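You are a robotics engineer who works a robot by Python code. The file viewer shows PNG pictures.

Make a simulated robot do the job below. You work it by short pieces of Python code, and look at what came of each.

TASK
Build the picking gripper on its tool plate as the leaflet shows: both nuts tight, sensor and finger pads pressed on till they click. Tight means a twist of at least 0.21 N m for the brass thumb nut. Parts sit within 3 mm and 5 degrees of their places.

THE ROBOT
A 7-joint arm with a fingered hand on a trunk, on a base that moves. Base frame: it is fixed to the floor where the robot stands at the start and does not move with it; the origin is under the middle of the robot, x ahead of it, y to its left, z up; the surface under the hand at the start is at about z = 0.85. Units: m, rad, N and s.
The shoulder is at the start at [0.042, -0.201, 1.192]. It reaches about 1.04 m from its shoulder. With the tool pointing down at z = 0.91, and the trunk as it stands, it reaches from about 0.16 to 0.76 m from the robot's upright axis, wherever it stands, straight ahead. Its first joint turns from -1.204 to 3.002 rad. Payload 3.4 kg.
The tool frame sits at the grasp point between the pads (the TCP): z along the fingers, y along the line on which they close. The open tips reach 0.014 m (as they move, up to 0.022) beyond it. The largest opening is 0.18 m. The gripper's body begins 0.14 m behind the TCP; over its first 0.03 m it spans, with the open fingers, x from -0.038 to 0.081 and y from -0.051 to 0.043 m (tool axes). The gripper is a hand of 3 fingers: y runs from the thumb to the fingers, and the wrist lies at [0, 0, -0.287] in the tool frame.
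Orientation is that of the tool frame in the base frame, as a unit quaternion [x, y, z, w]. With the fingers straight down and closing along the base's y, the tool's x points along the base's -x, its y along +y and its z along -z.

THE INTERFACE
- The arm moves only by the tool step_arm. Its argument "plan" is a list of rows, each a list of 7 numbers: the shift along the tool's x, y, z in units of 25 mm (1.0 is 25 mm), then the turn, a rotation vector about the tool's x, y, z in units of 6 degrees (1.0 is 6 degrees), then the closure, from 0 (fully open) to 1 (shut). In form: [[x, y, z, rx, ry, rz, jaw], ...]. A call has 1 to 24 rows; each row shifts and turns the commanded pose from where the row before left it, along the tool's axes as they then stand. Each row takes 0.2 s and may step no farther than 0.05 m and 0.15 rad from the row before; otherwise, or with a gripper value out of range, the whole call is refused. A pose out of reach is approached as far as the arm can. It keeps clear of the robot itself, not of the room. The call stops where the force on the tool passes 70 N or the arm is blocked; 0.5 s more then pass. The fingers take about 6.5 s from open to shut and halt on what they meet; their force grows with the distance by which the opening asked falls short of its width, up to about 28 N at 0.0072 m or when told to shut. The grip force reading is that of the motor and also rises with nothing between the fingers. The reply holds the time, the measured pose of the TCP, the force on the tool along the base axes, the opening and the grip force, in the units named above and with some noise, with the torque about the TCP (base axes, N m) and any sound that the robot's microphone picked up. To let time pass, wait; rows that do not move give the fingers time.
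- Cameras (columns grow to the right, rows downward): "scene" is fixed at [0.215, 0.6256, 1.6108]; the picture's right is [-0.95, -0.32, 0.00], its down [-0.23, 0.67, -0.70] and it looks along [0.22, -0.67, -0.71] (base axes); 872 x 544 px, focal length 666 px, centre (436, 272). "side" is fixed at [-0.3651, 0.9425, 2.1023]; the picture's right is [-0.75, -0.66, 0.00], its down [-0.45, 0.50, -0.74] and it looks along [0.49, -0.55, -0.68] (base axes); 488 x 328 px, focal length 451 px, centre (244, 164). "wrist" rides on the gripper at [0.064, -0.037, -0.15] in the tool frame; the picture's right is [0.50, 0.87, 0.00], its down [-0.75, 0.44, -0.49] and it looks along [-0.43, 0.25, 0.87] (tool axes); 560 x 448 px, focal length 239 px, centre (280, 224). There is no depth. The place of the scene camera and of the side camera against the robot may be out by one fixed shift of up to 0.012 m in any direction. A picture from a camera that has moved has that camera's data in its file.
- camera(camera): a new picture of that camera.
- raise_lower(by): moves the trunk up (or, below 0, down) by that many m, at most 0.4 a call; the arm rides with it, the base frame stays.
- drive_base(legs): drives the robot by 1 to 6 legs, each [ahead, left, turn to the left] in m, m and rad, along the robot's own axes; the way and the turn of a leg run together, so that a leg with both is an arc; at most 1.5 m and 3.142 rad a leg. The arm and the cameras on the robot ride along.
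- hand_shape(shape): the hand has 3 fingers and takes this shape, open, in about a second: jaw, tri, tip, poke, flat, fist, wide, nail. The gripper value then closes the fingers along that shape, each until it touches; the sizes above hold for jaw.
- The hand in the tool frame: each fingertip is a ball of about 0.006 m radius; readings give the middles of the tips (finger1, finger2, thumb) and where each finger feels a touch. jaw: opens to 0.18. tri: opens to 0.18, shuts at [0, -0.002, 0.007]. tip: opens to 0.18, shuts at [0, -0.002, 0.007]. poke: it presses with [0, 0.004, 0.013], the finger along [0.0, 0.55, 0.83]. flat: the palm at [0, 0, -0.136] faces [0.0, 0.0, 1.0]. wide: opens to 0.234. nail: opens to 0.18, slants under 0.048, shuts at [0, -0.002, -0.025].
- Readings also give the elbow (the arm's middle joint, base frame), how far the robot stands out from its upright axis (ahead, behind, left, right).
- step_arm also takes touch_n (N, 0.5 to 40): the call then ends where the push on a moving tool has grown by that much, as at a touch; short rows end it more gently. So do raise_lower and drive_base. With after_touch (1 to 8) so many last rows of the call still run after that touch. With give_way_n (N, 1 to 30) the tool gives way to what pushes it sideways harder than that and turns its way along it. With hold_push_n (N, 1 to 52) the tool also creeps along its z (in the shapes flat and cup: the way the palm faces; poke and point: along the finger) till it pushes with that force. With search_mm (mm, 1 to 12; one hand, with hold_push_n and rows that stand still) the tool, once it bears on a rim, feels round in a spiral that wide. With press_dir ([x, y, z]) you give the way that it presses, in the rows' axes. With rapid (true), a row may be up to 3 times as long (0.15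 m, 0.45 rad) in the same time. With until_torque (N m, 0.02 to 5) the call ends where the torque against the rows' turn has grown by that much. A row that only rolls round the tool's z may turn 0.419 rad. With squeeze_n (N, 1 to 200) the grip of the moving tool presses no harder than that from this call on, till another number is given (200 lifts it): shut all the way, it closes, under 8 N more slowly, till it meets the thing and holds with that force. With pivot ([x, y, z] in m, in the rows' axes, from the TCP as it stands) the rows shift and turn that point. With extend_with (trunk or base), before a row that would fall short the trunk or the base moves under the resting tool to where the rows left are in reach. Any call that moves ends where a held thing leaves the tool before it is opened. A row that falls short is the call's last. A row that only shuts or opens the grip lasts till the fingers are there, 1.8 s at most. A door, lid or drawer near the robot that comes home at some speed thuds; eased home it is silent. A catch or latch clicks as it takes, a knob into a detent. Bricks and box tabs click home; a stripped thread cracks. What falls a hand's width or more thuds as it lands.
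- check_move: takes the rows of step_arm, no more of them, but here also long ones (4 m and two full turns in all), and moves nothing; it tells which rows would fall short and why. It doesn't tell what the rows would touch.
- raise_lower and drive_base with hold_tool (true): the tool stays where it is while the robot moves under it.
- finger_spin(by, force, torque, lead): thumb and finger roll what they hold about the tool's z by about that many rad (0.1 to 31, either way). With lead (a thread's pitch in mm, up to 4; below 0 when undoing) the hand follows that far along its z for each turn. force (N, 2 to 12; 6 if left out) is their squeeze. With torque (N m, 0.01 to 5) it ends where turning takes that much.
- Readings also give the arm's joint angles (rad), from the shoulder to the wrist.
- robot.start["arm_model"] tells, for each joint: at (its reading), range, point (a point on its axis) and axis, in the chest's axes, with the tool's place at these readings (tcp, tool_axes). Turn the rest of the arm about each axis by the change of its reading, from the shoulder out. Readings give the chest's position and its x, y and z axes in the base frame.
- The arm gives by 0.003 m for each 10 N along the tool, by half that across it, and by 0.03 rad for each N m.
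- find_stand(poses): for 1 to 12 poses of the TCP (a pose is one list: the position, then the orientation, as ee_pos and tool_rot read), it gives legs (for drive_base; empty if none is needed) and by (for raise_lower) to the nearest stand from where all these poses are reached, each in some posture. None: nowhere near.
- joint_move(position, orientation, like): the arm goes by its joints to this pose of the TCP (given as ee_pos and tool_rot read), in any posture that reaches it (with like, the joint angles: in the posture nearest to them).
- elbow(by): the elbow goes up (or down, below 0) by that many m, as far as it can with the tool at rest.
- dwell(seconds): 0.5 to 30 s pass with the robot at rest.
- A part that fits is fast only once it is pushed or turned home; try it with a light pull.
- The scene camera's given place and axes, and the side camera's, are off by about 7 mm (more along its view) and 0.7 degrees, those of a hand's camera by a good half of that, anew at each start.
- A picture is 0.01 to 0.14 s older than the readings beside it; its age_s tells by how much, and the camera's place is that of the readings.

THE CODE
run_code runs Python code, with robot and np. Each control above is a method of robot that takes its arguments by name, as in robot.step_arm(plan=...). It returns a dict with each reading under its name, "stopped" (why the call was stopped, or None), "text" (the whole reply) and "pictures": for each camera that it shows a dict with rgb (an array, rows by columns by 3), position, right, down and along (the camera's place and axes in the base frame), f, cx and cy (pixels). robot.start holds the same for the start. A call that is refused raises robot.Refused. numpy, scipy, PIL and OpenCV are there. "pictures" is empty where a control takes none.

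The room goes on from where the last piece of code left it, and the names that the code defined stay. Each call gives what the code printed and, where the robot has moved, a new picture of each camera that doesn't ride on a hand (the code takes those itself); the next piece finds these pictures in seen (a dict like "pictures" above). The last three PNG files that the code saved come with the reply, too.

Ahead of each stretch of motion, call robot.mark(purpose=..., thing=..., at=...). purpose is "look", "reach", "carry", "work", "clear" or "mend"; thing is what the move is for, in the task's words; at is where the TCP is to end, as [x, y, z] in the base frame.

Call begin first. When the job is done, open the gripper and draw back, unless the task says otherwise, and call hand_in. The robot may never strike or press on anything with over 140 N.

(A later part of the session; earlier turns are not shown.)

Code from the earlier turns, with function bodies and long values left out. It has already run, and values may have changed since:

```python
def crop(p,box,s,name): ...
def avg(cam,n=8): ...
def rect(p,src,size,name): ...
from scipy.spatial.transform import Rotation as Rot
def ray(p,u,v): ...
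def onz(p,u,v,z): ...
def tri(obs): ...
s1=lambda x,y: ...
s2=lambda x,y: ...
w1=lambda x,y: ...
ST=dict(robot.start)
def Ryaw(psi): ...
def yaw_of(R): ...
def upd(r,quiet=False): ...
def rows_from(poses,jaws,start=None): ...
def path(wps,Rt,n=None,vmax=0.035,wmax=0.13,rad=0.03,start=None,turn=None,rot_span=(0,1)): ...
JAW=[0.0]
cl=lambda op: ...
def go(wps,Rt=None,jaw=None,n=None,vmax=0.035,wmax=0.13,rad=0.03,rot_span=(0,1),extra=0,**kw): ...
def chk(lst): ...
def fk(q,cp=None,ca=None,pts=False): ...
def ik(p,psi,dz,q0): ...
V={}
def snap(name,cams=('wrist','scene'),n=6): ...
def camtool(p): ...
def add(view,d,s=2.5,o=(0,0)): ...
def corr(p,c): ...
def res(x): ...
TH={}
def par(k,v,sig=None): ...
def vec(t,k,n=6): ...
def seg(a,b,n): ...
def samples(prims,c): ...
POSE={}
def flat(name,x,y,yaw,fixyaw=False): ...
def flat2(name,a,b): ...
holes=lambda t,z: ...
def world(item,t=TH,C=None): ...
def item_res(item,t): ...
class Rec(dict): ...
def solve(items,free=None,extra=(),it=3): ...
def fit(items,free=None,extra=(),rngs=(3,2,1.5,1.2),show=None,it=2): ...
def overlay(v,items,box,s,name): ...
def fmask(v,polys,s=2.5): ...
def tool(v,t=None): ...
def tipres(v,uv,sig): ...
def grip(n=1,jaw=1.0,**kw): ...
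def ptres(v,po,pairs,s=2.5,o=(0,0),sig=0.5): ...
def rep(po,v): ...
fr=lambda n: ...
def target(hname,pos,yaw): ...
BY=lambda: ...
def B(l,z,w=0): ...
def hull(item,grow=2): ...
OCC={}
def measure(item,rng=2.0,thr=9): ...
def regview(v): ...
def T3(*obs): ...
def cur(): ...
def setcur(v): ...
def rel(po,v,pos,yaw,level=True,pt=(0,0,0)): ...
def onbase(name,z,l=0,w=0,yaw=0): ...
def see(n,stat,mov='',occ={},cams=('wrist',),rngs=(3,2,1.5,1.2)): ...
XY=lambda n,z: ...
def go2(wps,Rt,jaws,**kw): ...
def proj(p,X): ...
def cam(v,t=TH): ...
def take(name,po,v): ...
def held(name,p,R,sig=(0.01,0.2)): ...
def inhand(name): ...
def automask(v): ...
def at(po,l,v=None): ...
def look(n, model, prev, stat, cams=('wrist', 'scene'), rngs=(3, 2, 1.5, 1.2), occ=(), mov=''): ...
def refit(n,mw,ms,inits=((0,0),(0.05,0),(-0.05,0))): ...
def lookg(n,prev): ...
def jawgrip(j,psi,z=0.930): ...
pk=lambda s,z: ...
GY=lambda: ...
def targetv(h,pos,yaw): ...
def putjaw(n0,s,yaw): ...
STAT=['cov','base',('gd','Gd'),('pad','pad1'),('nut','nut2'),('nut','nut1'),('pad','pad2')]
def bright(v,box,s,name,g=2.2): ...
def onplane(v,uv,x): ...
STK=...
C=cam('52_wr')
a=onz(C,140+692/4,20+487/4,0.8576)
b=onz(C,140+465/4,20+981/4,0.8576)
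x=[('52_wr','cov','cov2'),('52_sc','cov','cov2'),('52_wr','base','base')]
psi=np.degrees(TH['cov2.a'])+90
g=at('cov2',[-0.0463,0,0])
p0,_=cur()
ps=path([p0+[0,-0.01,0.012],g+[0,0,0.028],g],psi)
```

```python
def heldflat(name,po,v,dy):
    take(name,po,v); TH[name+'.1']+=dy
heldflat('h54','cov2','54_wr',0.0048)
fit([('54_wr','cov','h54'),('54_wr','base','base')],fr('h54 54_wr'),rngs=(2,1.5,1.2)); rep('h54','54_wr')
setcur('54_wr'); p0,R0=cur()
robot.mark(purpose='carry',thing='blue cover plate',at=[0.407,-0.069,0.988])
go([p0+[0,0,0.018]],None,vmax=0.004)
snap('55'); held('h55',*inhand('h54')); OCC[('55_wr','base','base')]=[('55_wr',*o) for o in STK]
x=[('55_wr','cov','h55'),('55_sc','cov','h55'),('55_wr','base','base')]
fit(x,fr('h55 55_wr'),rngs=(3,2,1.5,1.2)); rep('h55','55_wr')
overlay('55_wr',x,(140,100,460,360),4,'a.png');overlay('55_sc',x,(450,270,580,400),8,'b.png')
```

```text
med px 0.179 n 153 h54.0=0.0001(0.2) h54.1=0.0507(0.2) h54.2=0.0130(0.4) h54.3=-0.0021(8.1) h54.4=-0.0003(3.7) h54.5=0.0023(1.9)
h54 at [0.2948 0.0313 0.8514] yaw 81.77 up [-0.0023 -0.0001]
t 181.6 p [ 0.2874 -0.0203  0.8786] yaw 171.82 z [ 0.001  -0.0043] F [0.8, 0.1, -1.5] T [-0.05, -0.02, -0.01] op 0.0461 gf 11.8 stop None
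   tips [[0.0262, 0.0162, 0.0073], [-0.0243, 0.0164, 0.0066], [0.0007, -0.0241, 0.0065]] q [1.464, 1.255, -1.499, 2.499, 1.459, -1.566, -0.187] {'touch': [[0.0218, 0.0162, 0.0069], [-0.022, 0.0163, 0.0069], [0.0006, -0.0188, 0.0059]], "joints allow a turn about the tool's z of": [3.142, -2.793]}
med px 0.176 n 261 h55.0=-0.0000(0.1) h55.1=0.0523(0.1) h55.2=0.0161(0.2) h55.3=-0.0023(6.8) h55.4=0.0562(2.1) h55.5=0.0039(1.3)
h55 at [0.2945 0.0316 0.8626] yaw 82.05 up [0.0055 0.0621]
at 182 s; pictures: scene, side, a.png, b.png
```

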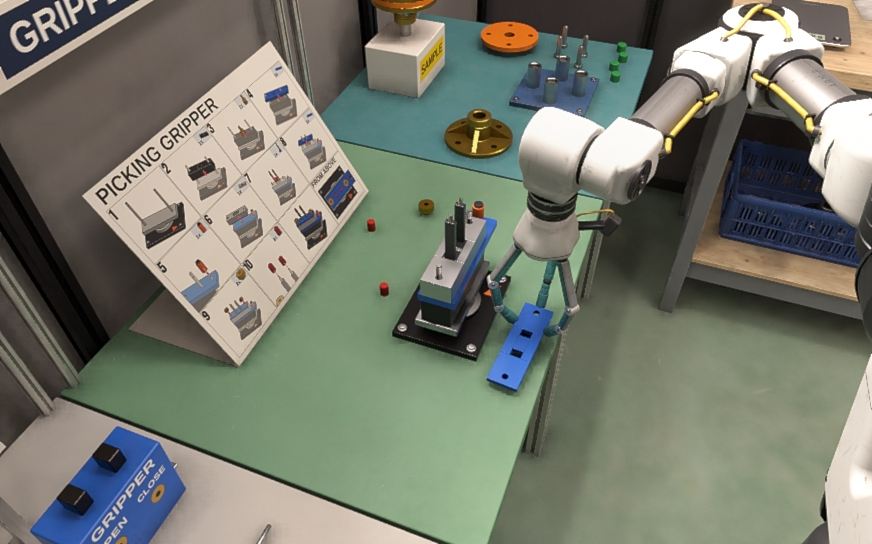

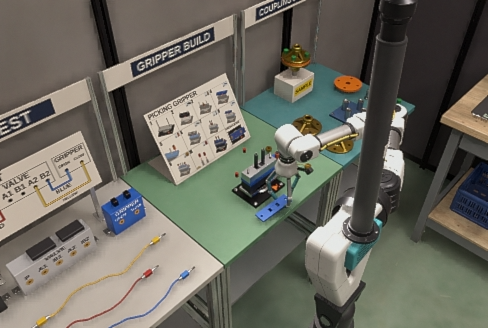

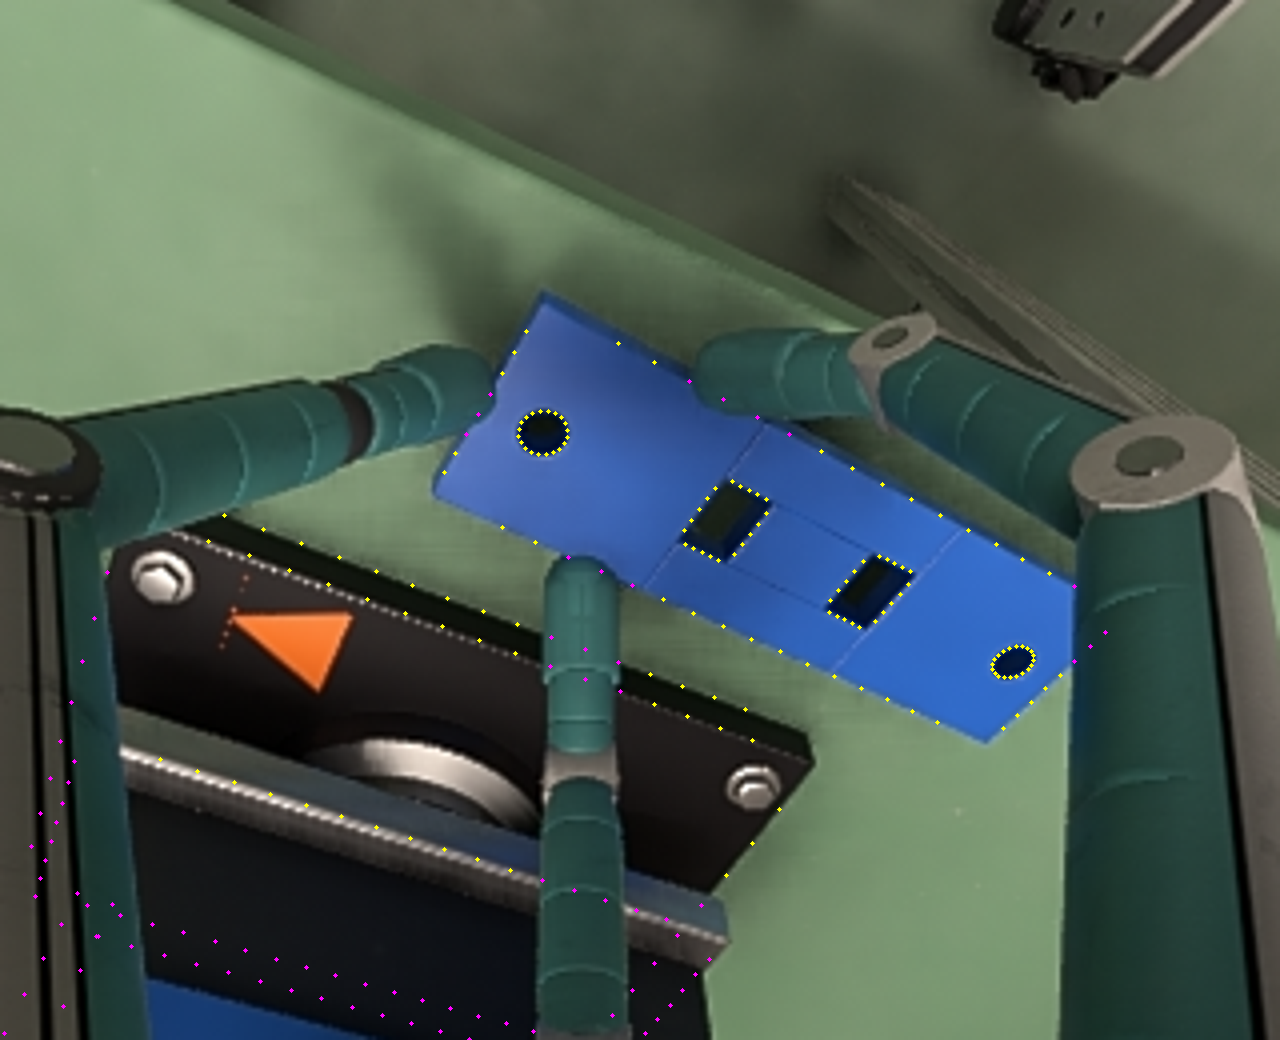

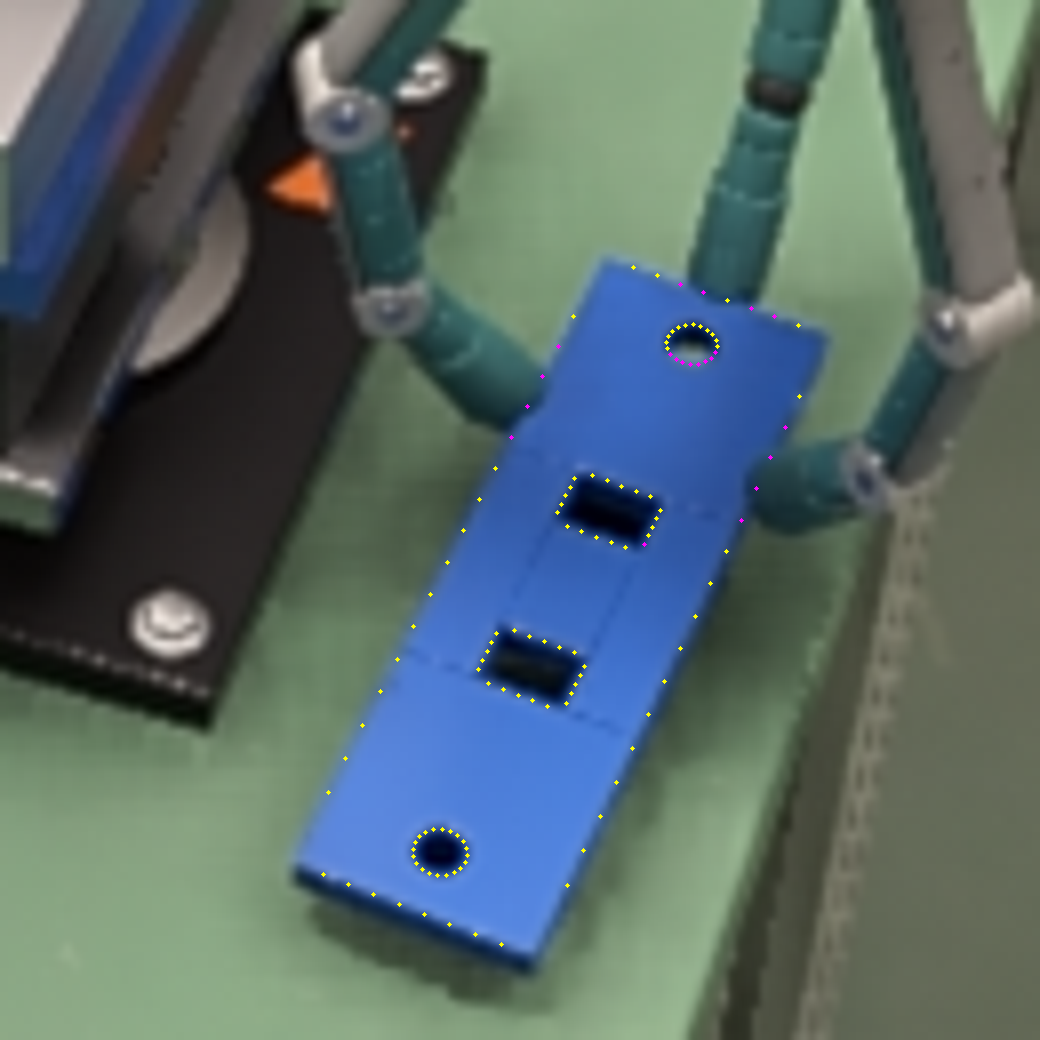

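```python
import inspect
print(cur())
print(STAT, JAW)
print([k for k in POSE])
```

```text
(array([ 0.2874, -0.0203,  0.8786]), Rotation.from_matrix(array([[-0.9898,  0.1423,  0.001 ],
                            [ 0.1423,  0.9898, -0.0043],
                            [-0.0016, -0.0042, -1.    ]])))
['cov', 'base', ('gd', 'Gd'), ('pad', 'pad1'), ('nut', 'nut2'), ('nut', 'nut1'), ('pad', 'pad2')] [0.7666666666666666]
['blk', 'gd', 'cov', 'lp', 'base', 'blk2', 'h5', 'h6', 'h7', 'h8', 'pist', 'pad1', 'pad2', 'sens', 'nut1', 'nut2', 'Blk', 'hp', 'h11', 'h15', 'h16', 'h17', 'h18', 'Lp', 'jaw1', 'jaw2', 'h20', 'h20b', 'h21', 'h22', 'h23', 'h24', 't23', 't24', 'h26', 'h27', 'h28', 'h29', 'h30', 'h31', 'h32', 'h33', 'h34', 'h35', 'Gd', 'h37', 'h38', 'h39', 'h40', 'h42', 'h43', 'J1', 'h44', 'h45', 'h46', 'h47', 'h48', 'h49', 'h51', 'h52', 'cov2', 'h54', 'h55']
at 182 s; pictures: none, as the robot has not moved
```

```python
STAT=['base',('gd','Gd'),('pad','pad1'),('pad','pad2'),('nut','nut1'),('nut','nut2')]
p,R=target('h55',B(0,1.064),BY()-180); print(p,yaw_of(R),R.as_matrix()[:,2])
p0=cur()[0]
robot.mark(purpose='carry',thing='blue cover plate',at=[float(x) for x in p])
r=go([p0+[0.004,0,0.06],[0.305,-0.027,p[2]+0.008],p],R,vmax=0.022,rad=0.05,rot_span=(0.1,0.9))
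snap('56')
crop(V['56_wr'],(0,0,560,448),2,'w.png'); crop(V['56_sc'],(300,100,620,400),3,'s.png')
```

```text
[ 0.4068 -0.072   1.077 ] 176.8403113661627 [ 0.0009  0.0588 -0.9983]
t 185.6 p [ 0.408  -0.0713  1.0758] yaw 176.63 z [-0.0016  0.06  ] F [0.0, -0.1, -1.0] T [-0.11, -0.01, 0.0] op 0.0459 gf 12.2 stop None
   tips [[0.0259, 0.0174, 0.0069], [-0.0249, 0.0176, 0.0068], [0.0007, -0.0241, 0.0065]] q [1.777, 1.093, -1.272, 1.974, 1.84, -1.885, -0.567] {'touch': [[0.0217, 0.017, 0.0066], [-0.0222, 0.0171, 0.0074], [0.0, -0.0195, 0.0058]], "joints allow a turn about the tool's z of": [3.665, -2.443]}
at 186 s; pictures: scene, side, w.png, s.png
```

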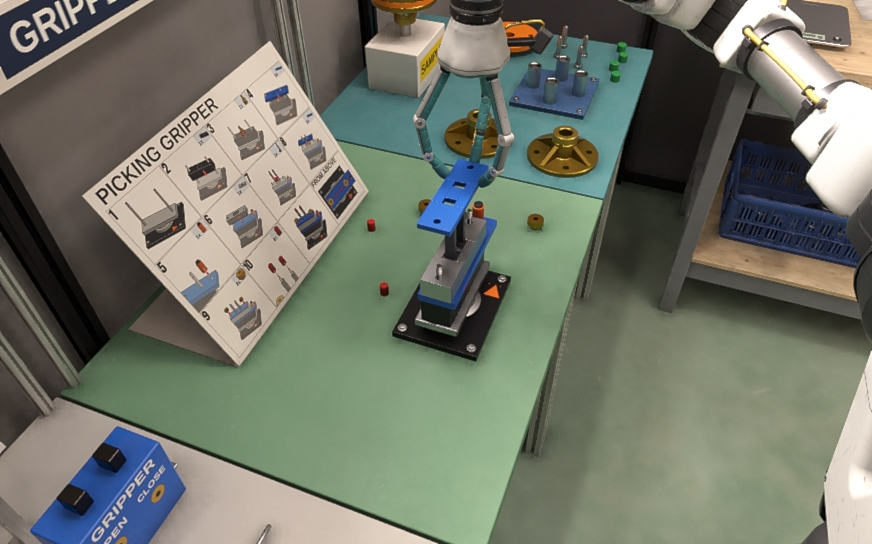

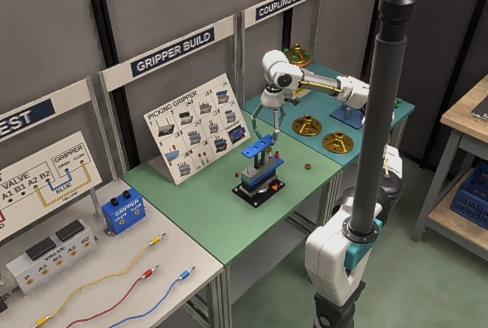

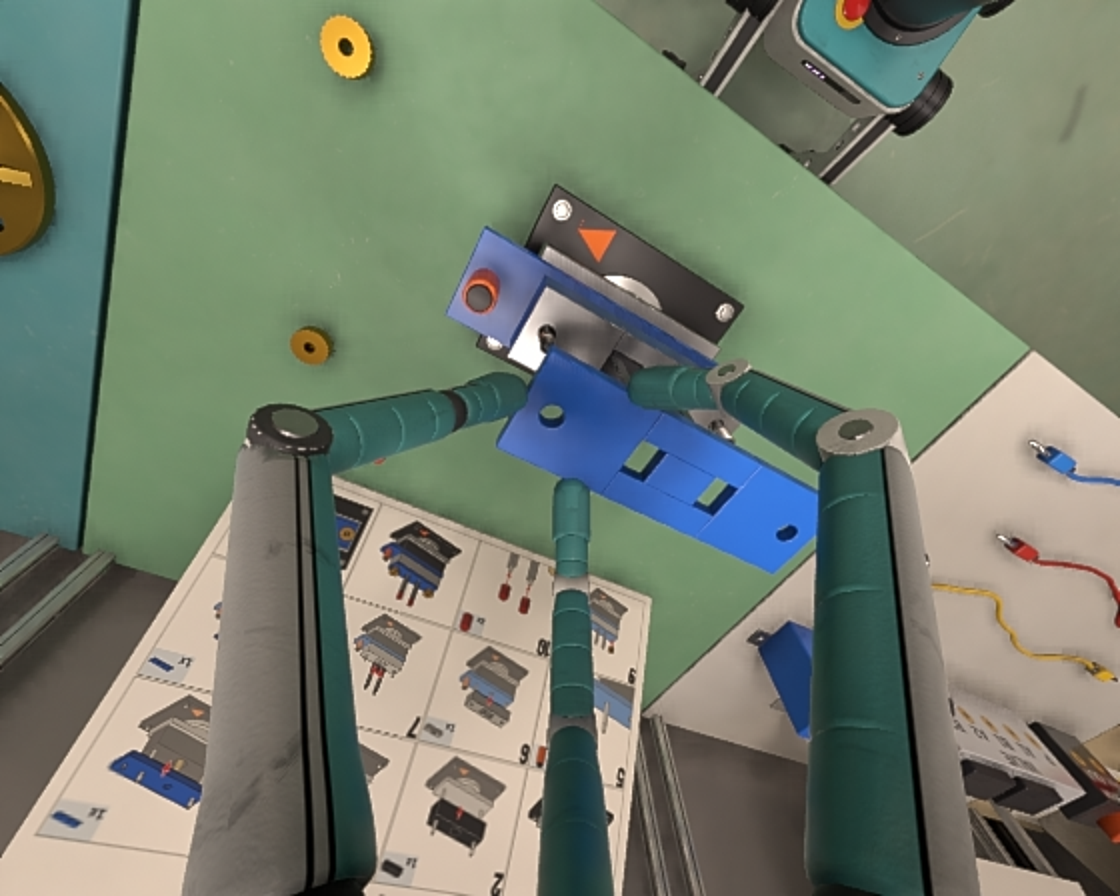

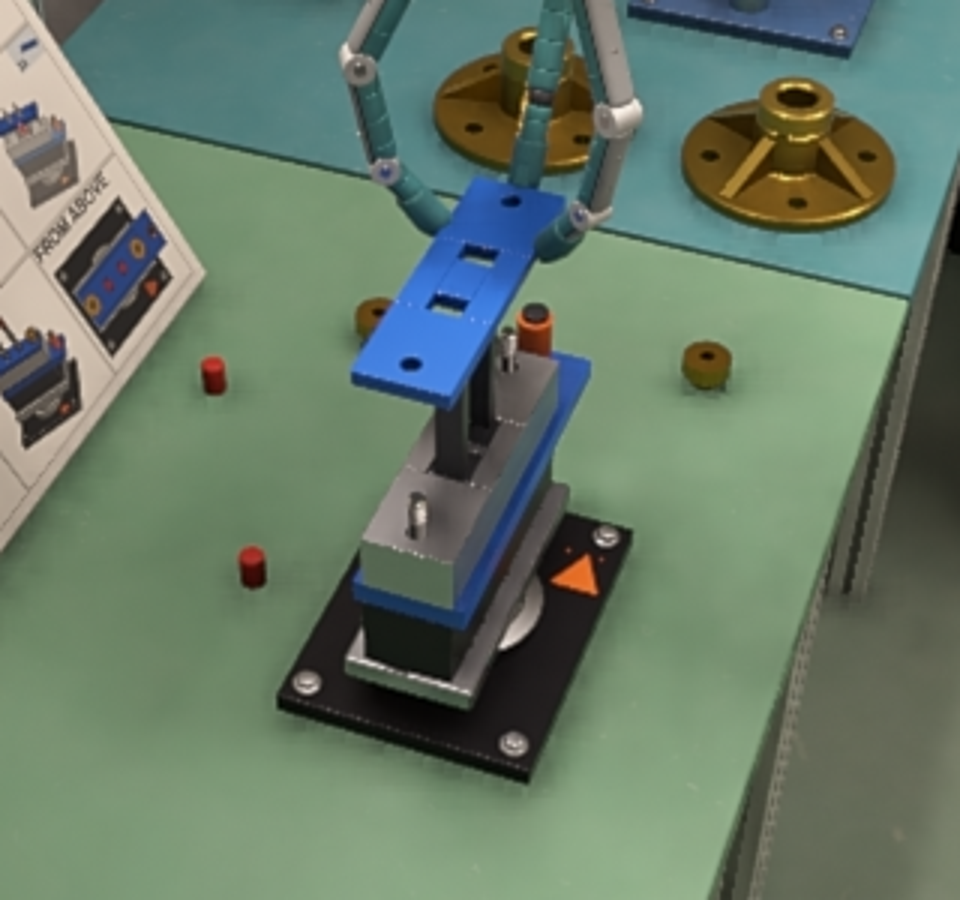

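```python
ST2=['base',('gd','Gd'),('lp','Lp'),('nut','nut1'),('nut','nut2')]
it=look('56','cov','h55',ST2,occ=STK)
print(inhand('h55')[0],inhand('h56')[0])
overlay('56_wr',it,(200,70,440,310),4.5,'w.png'); overlay('56_sc',it,(400,140,520,260),8,'s.png')
print(B(0,0),BY()-180)
rep('J1','56_wr'); rep('Gd','56_wr'); 
for k in ['h48','h49','h51','h52']: 
    try: rep(k,k[1:]+'_wr')
    except Exception as e: print(e)
```

```text
med px 0.182 n 422 56_wr.0=-0.0001(0.2) 56_wr.1=-0.0003(0.2) 56_wr.2=-0.0009(0.2) 56_wr.3=0.0004(0.6) 56_wr.4=-0.0002(0.5) 56_wr.5=-0.0002(0.3) h56.0=-0.0001(0.1) h56.1=0.0524(0.1) h56.2=0.0157(0.2) h56.3=-0.0025(5.9) h56.4=-0.0050(1.5) h56.5=-0.0041(1.1)
h56 at [ 0.4112 -0.0186  1.0642] yaw 86.58 up [-0.0005 -0.0055]
[-0.      0.0523  0.0161] [-0.0001  0.0524  0.0157]
[ 0.4097 -0.0189  0.    ] 87.06352501767947
J1 at [ 0.41   -0.0063  0.9543] yaw 88.03 up [0. 0.]
Gd at [ 0.4094 -0.0187  0.945 ] yaw 266.80 up [ 0. -0.]
h48 at [ 0.4088 -0.0313  0.9714] yaw 266.07 up [-0.0096  0.003 ]
h49 at [ 0.4085 -0.0319  0.9524] yaw 265.03 up [0.0078 0.0124]
h51 at [0.3057 0.0254 0.8507] yaw 73.58 up [-0.0017 -0.0032]
h52 at [0.3065 0.0243 0.872 ] yaw 71.65 up [-0.0738  0.0494]
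at 186 s; pictures: w.png, s.png
```

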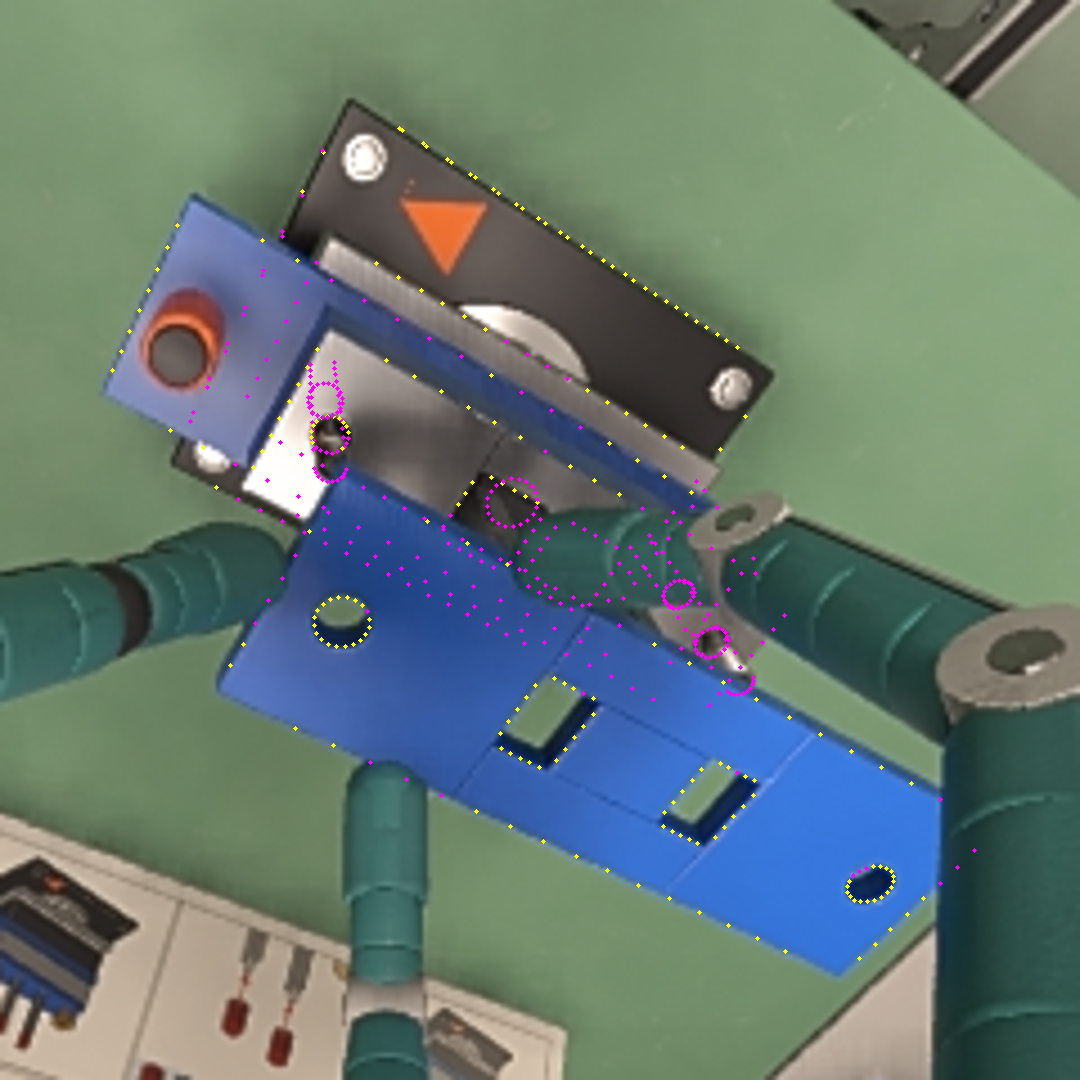

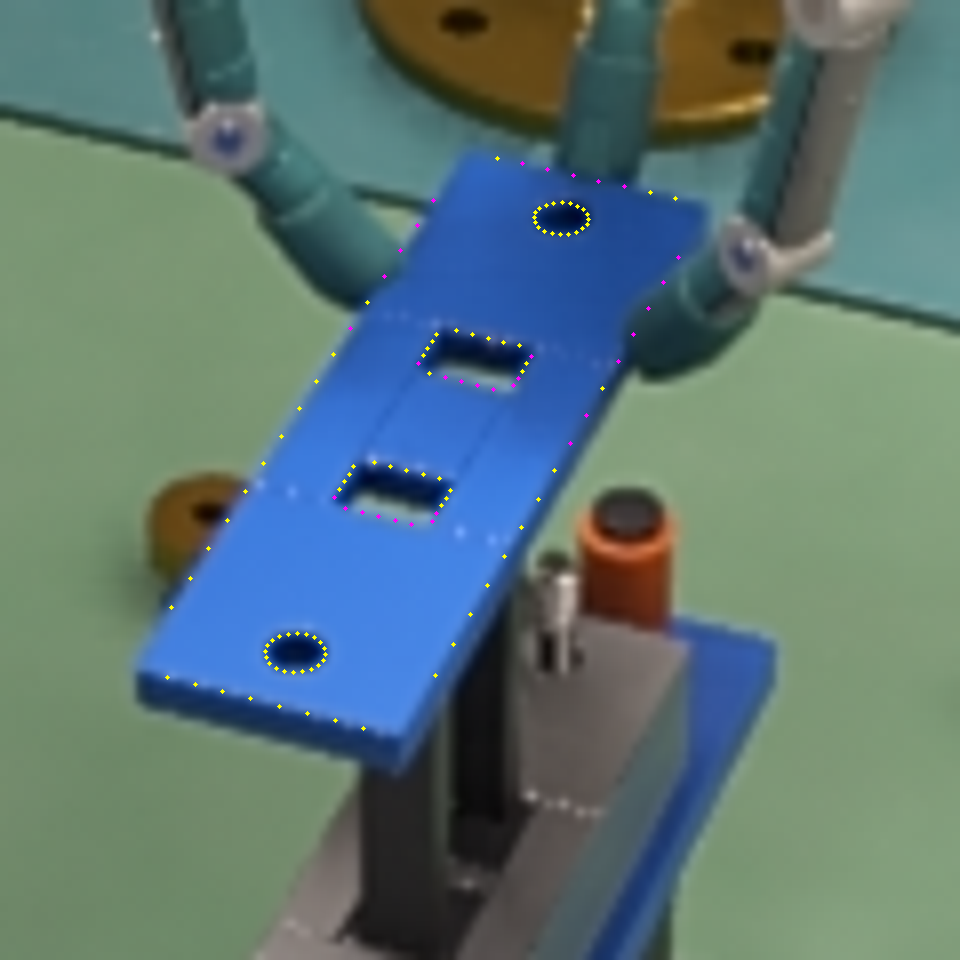

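```python
p,R=rel('h56','56_wr',[0.4092,-0.019,1.0415],86.95)
r=go([p+[0,0,0.012],p],R,vmax=0.008,rad=0.005)
it=look('57','cov','h56',ST2,occ=STK)
overlay('57_wr',[],(220,140,420,300),5,'w.png'); overlay('57_sc',[],(400,150,520,270),8,'s.png')
```

```text
t 187.1 p [ 0.4055 -0.0724  1.0534] yaw 177.14 z [-0.0026  0.0543] F [-0.4, 0.9, -1.3] T [-0.06, 0.01, -0.01] op 0.0459 gf 12.1 stop None
   tips [[0.0259, 0.0174, 0.0069], [-0.0249, 0.0176, 0.0068], [0.0007, -0.0241, 0.0065]] q [1.738, 1.112, -1.283, 2.009, 1.81, -1.85, -0.576] {'touch': [[0.0222, 0.0171, 0.0069], [-0.0217, 0.017, 0.0073], [-0.0002, -0.0201, 0.0061]], "joints allow a turn about the tool's z of": [3.491, -2.443]}
med px 0.185 n 422 57_wr.0=0.0005(0.2) 57_wr.1=-0.0002(0.2) 57_wr.2=-0.0009(0.2) 57_wr.3=-0.0006(0.6) 57_wr.4=0.0011(0.5) 57_wr.5=0.0021(0.3) h57.0=-0.0000(0.1) h57.1=0.0524(0.1) h57.2=0.0156(0.2) h57.3=0.0029(5.9) h57.4=0.0007(1.4) h57.5=0.0010(1.1)
h57 at [ 0.4083 -0.0191  1.0415] yaw 87.11 up [ 0.0037 -0.002 ]
at 187 s; pictures: scene, side, w.png, s.png
```

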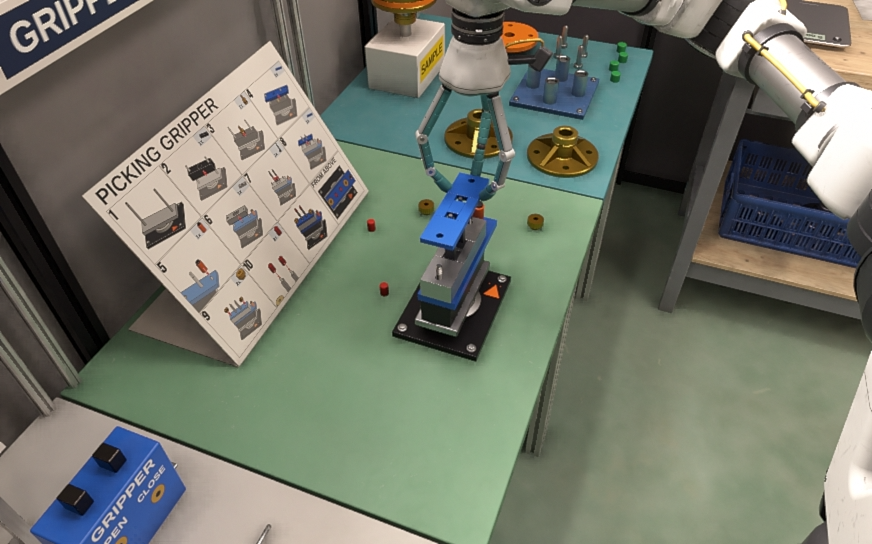

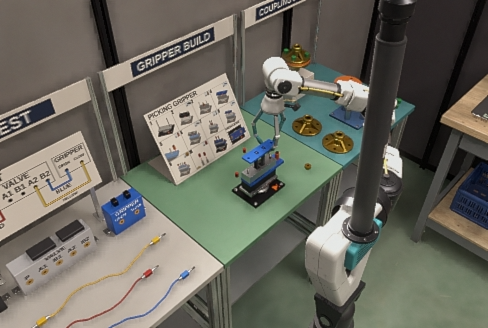

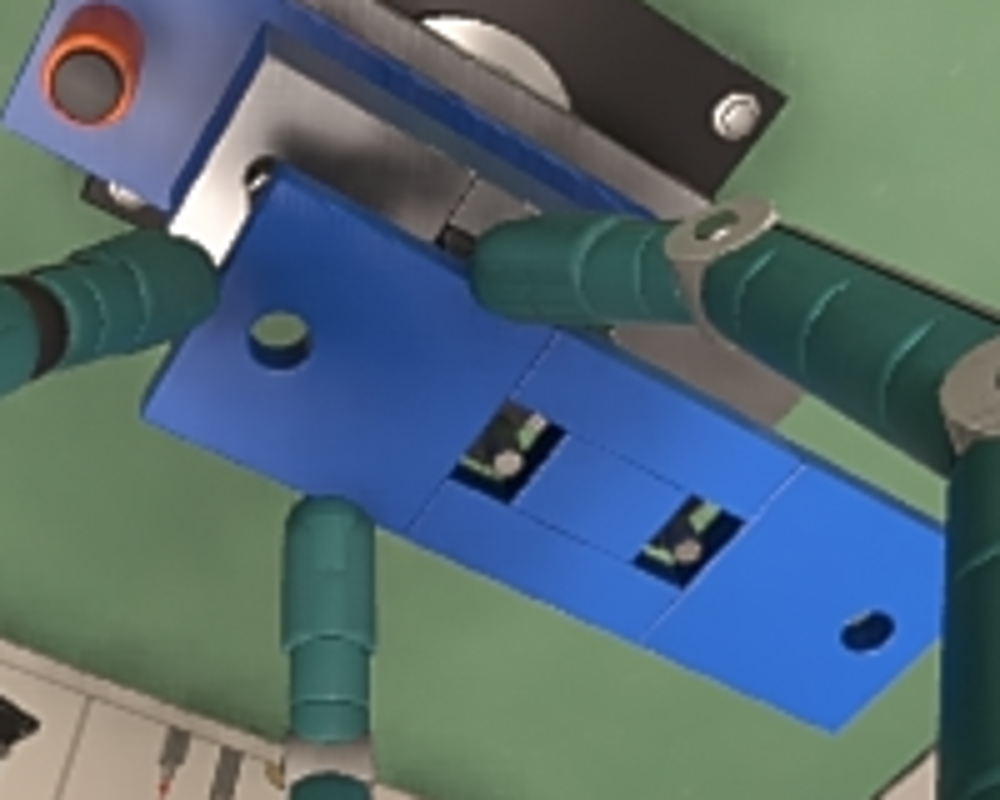

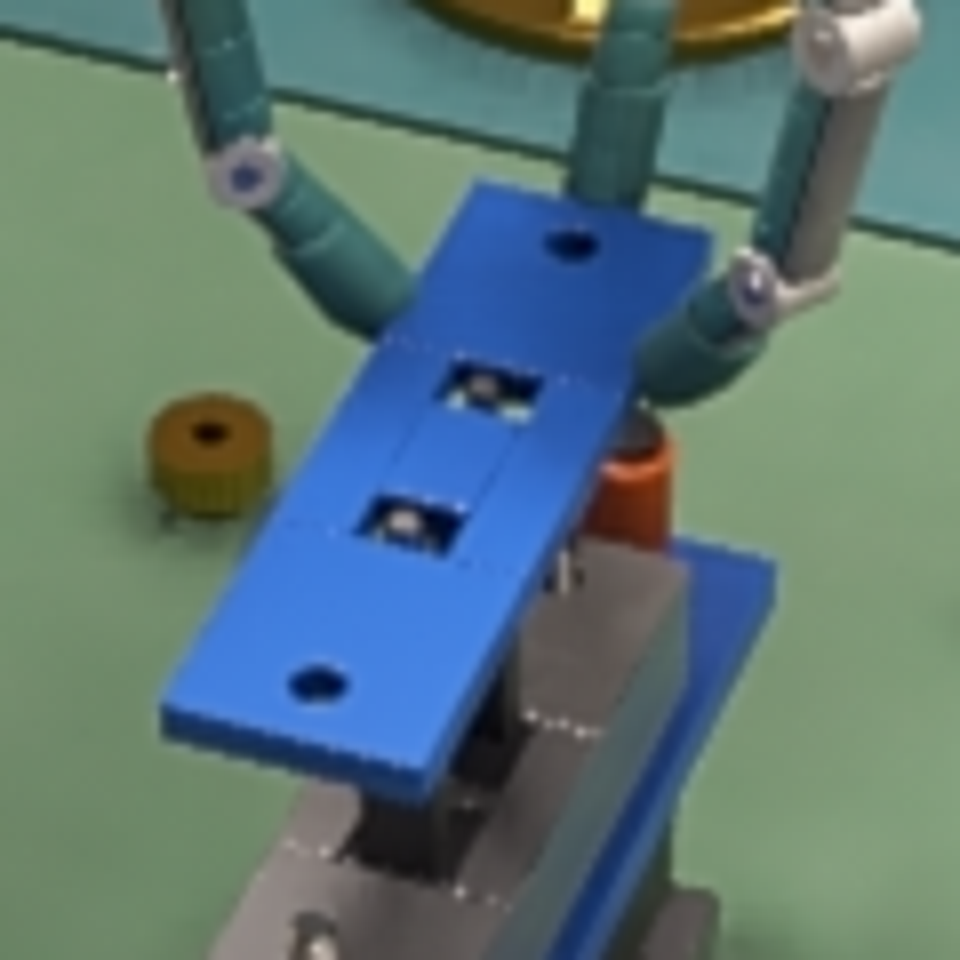

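```python
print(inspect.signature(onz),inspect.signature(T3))
for u in [(220+508/5-0.5,140+461/5-0.5),(220+687/5-0.5,140+550/5-0.5)]:
    try: print(onz(cam('57_wr'),u,1.049))
    except Exception as e: print(e)
p,R=rel('h57','57_wr',[0.4096,-0.019,1.000],87.06)
p0=cur()[0]
r=go([[p[0],p[1],p0[2]-0.002],p],R,vmax=0.004,rad=0.001,touch_n=3)
it=look('58','cov','h57',ST2,occ=STK)
overlay('58_wr',[],(220,130,430,300),5,'w.png'); overlay('58_sc',[],(400,170,520,290),8,'s.png')
```

```text
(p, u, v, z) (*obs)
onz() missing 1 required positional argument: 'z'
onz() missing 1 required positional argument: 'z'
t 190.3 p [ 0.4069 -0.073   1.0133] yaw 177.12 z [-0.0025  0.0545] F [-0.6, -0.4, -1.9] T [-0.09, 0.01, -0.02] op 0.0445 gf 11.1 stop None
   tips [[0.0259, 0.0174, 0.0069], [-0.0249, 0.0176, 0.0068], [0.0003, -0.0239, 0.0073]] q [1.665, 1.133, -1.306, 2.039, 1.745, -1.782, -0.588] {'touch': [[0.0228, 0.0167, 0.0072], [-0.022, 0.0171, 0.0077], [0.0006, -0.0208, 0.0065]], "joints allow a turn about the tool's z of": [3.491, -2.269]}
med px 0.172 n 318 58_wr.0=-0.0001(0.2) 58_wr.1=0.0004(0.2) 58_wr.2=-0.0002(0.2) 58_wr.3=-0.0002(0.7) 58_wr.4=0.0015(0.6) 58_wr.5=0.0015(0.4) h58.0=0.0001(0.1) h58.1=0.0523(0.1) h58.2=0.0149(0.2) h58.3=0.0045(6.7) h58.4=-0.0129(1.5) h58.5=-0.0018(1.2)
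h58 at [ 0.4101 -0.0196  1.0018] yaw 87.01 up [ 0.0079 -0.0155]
at 190 s; pictures: scene, side, w.png, s.png
```

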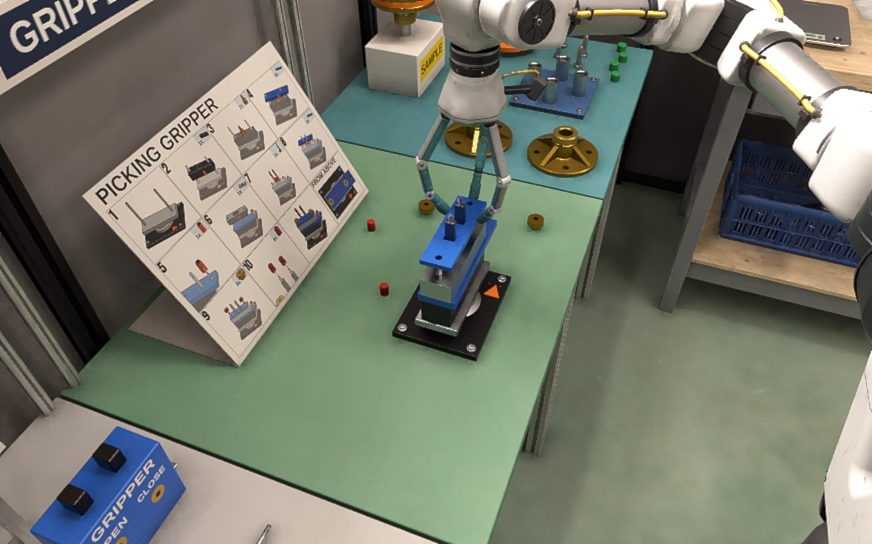

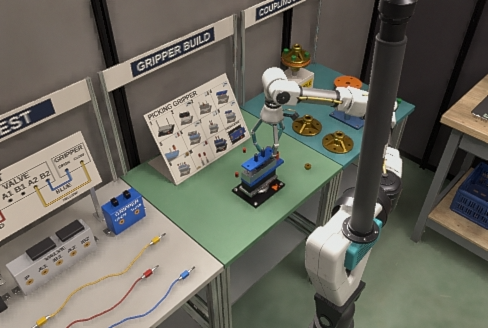

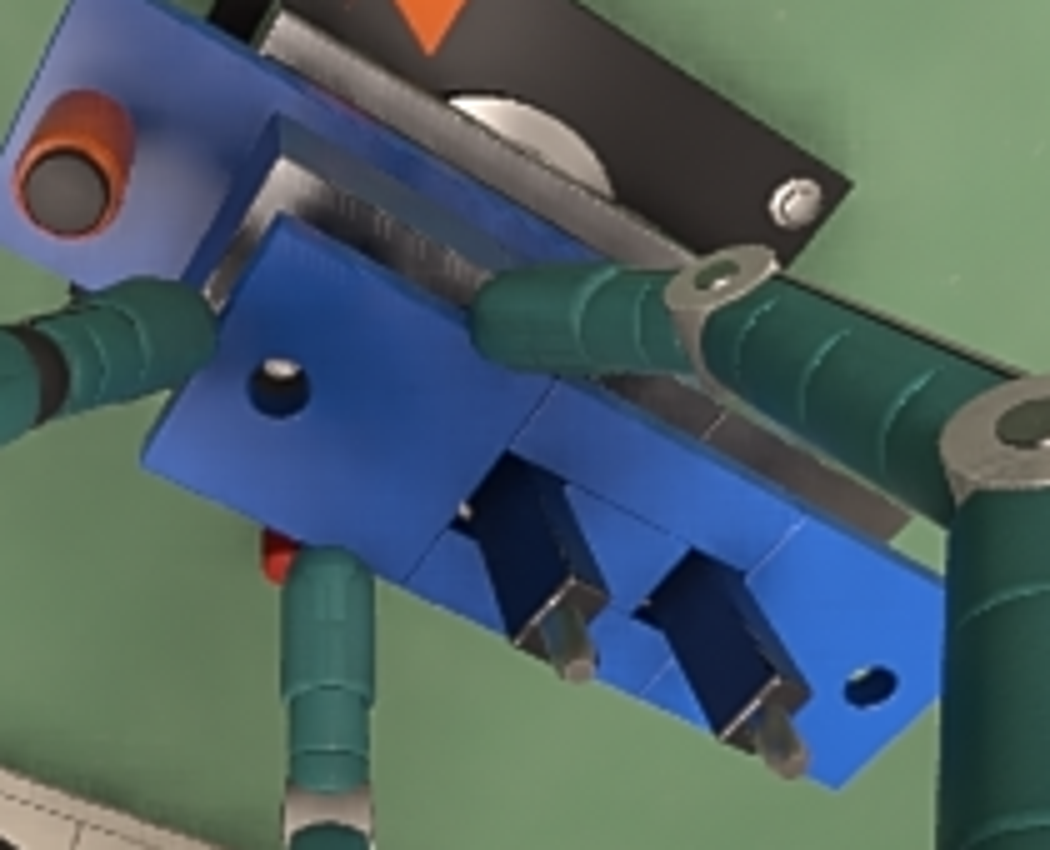

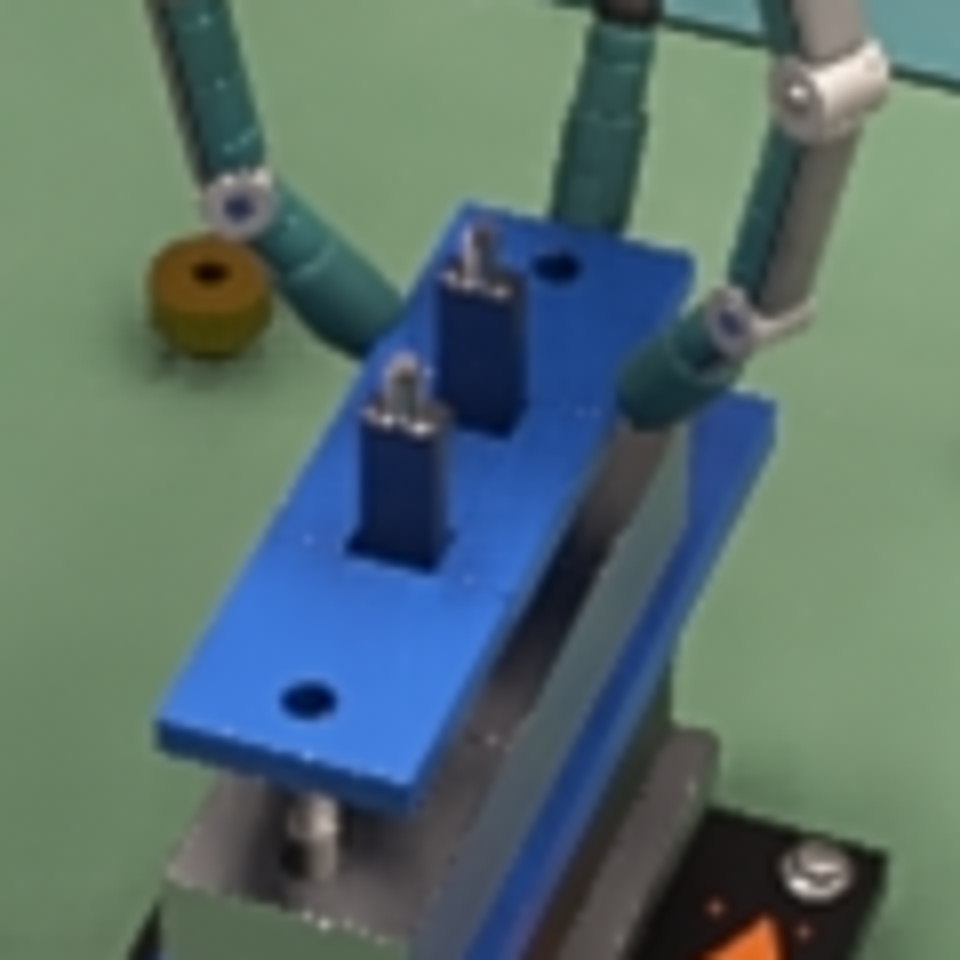

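```python
p,R=rel('h58','58_wr',[0.4096,-0.0189,0.9855],87.06)
p0,R0=cur()
R=R0*Rot.from_rotvec((R0.inv()*R).as_rotvec()*0.7)
p=p+[0,0,-0.0002]
r=go([[p[0],p[1],p0[2]-0.003],p],R,vmax=0.003,rad=0.001,touch_n=3)
it=look('59','cov','h58',ST2,occ=STK)
overlay('59_wr',it,(220,130,430,300),5,'w.png'); overlay('59_sc',[],(400,180,520,300),8,'s.png')
```

```text
t 192.5 p [ 0.4065 -0.0711  0.9978] yaw 177.13 z [0.0052 0.0424] F [0.3, 0.5, -1.4] T [-0.04, 0.01, 0.01] op 0.0445 gf 10.5 stop None
   tips [[0.0259, 0.0174, 0.0069], [-0.0249, 0.0176, 0.0068], [0.0003, -0.0239, 0.0073]] q [1.639, 1.138, -1.318, 2.066, 1.707, -1.759, -0.578] {'touch': [[0.0217, 0.017, 0.0066], [-0.0224, 0.0173, 0.0067], [-0.0007, -0.0208, 0.0069]], "joints allow a turn about the tool's z of": [3.491, -2.269]}
med px 0.175 n 243 59_wr.0=-0.0002(0.2) 59_wr.1=0.0002(0.2) 59_wr.2=-0.0013(0.2) 59_wr.3=0.0012(0.8) 59_wr.4=-0.0022(0.7) 59_wr.5=0.0010(0.4) h59.0=0.0002(0.1) h59.1=0.0520(0.1) h59.2=0.0144(0.2) h59.3=-0.0033(7.6) h59.4=0.0076(2.5) h59.5=-0.0025(1.7)
h59 at [ 0.4092 -0.0192  0.986 ] yaw 86.93 up [-0.003   0.0079]
at 192 s; pictures: scene, side, w.png, s.png
```

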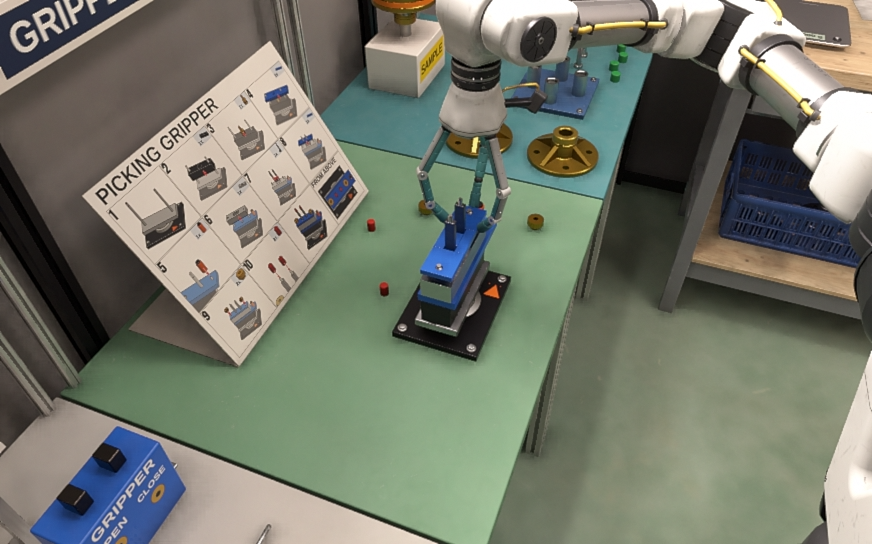

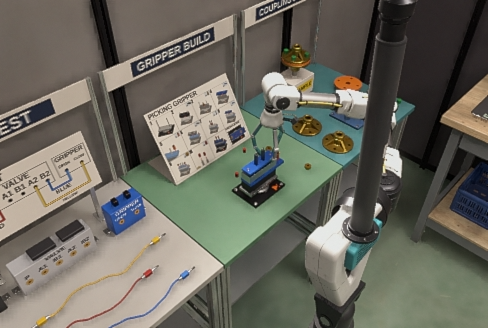

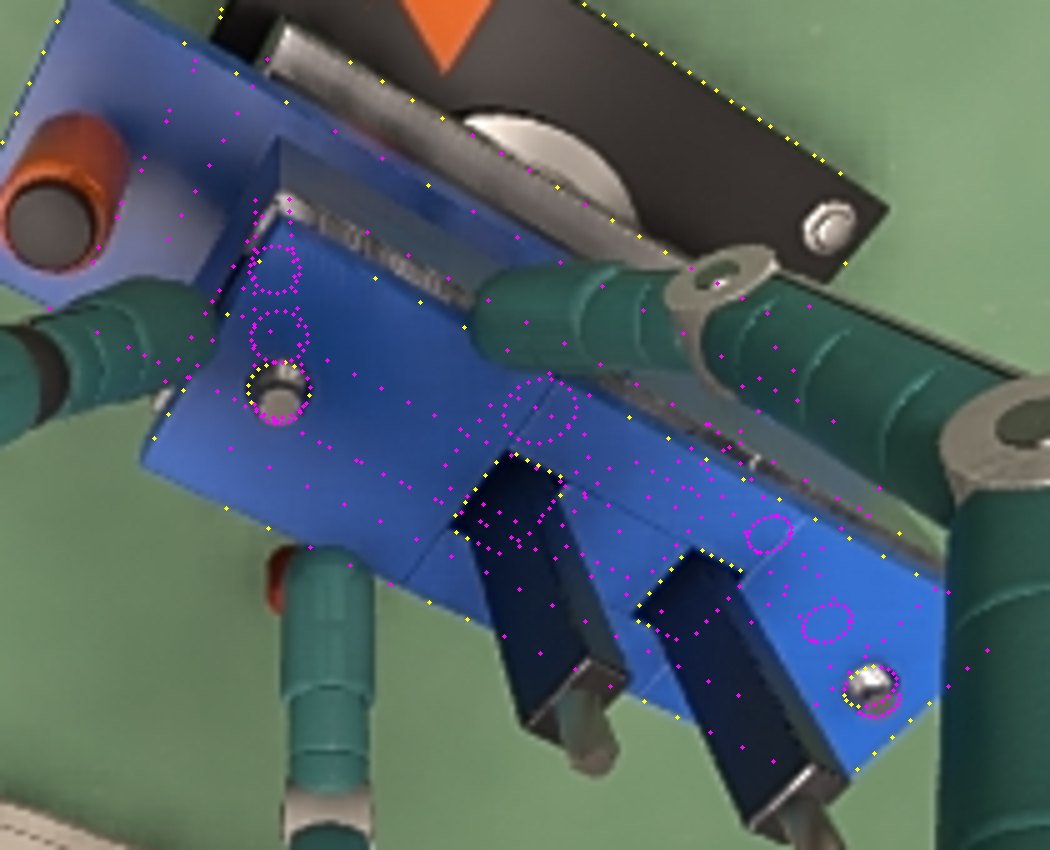

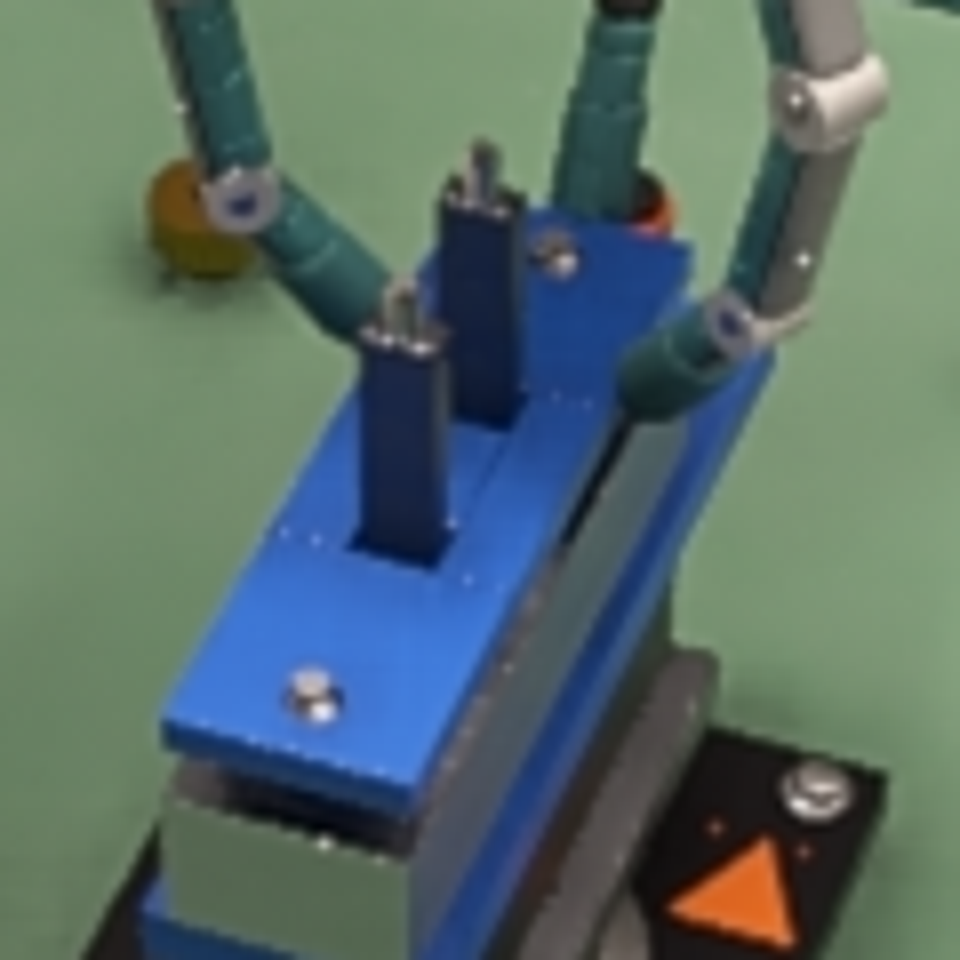

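```python
setcur('59_wr'); p0,R0=cur()
r=go([p0+[0.0002,0.0002,-0.002],p0+[0.0002,0.0002,-0.0135]],None,vmax=0.002,rad=0.001,touch_n=3.5)
it=look('60','cov','h59',ST2,occ=STK)
overlay('60_wr',it,(200,130,430,330),4.5,'w.png'); overlay('60_sc',[],(400,180,520,300),8,'s.png')
```

```text
t 195.0 p [ 0.407  -0.0713  0.9876] yaw 177.15 z [0.0052 0.042 ] F [0.0, 0.2, 0.1] T [-0.02, 0.01, 0.05] op 0.0448 gf 11.5 stop stopped in row 10: the force on the tool changed by as much as was asked; the commanded pose now lies on the row's line, as far along as the tool got
   tips [[0.0259, 0.0174, 0.0069], [-0.0252, 0.0166, 0.0073], [0.0003, -0.0239, 0.0073]] q [1.618, 1.14, -1.323, 2.068, 1.691, -1.742, -0.581] {'touch': [[0.0219, 0.017, 0.0069], [-0.0218, 0.0162, 0.0071], [0.0001, -0.0197, 0.0076]], "joints allow a turn about the tool's z of": [3.491, -2.269], 'stopped in row 10': "the force on the tool changed by as much as was asked; the commanded pose now lies on the row's line, as far along as the tool got"}
med px 0.174 n 246 60_wr.0=0.0007(0.2) 60_wr.1=-0.0004(0.2) 60_wr.2=0.0001(0.2) 60_wr.3=0.0009(0.8) 60_wr.4=0.0004(0.7) 60_wr.5=0.0004(0.4) h60.0=0.0001(0.1) h60.1=0.0521(0.1) h60.2=0.0146(0.2) h60.3=0.0059(7.6) h60.4=-0.0009(2.6) h60.5=0.0019(1.8)
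h60 at [ 0.4098 -0.0188  0.9754] yaw 87.08 up [0.0033 0.0058]
at 195 s; pictures: scene, side, w.png, s.png
```

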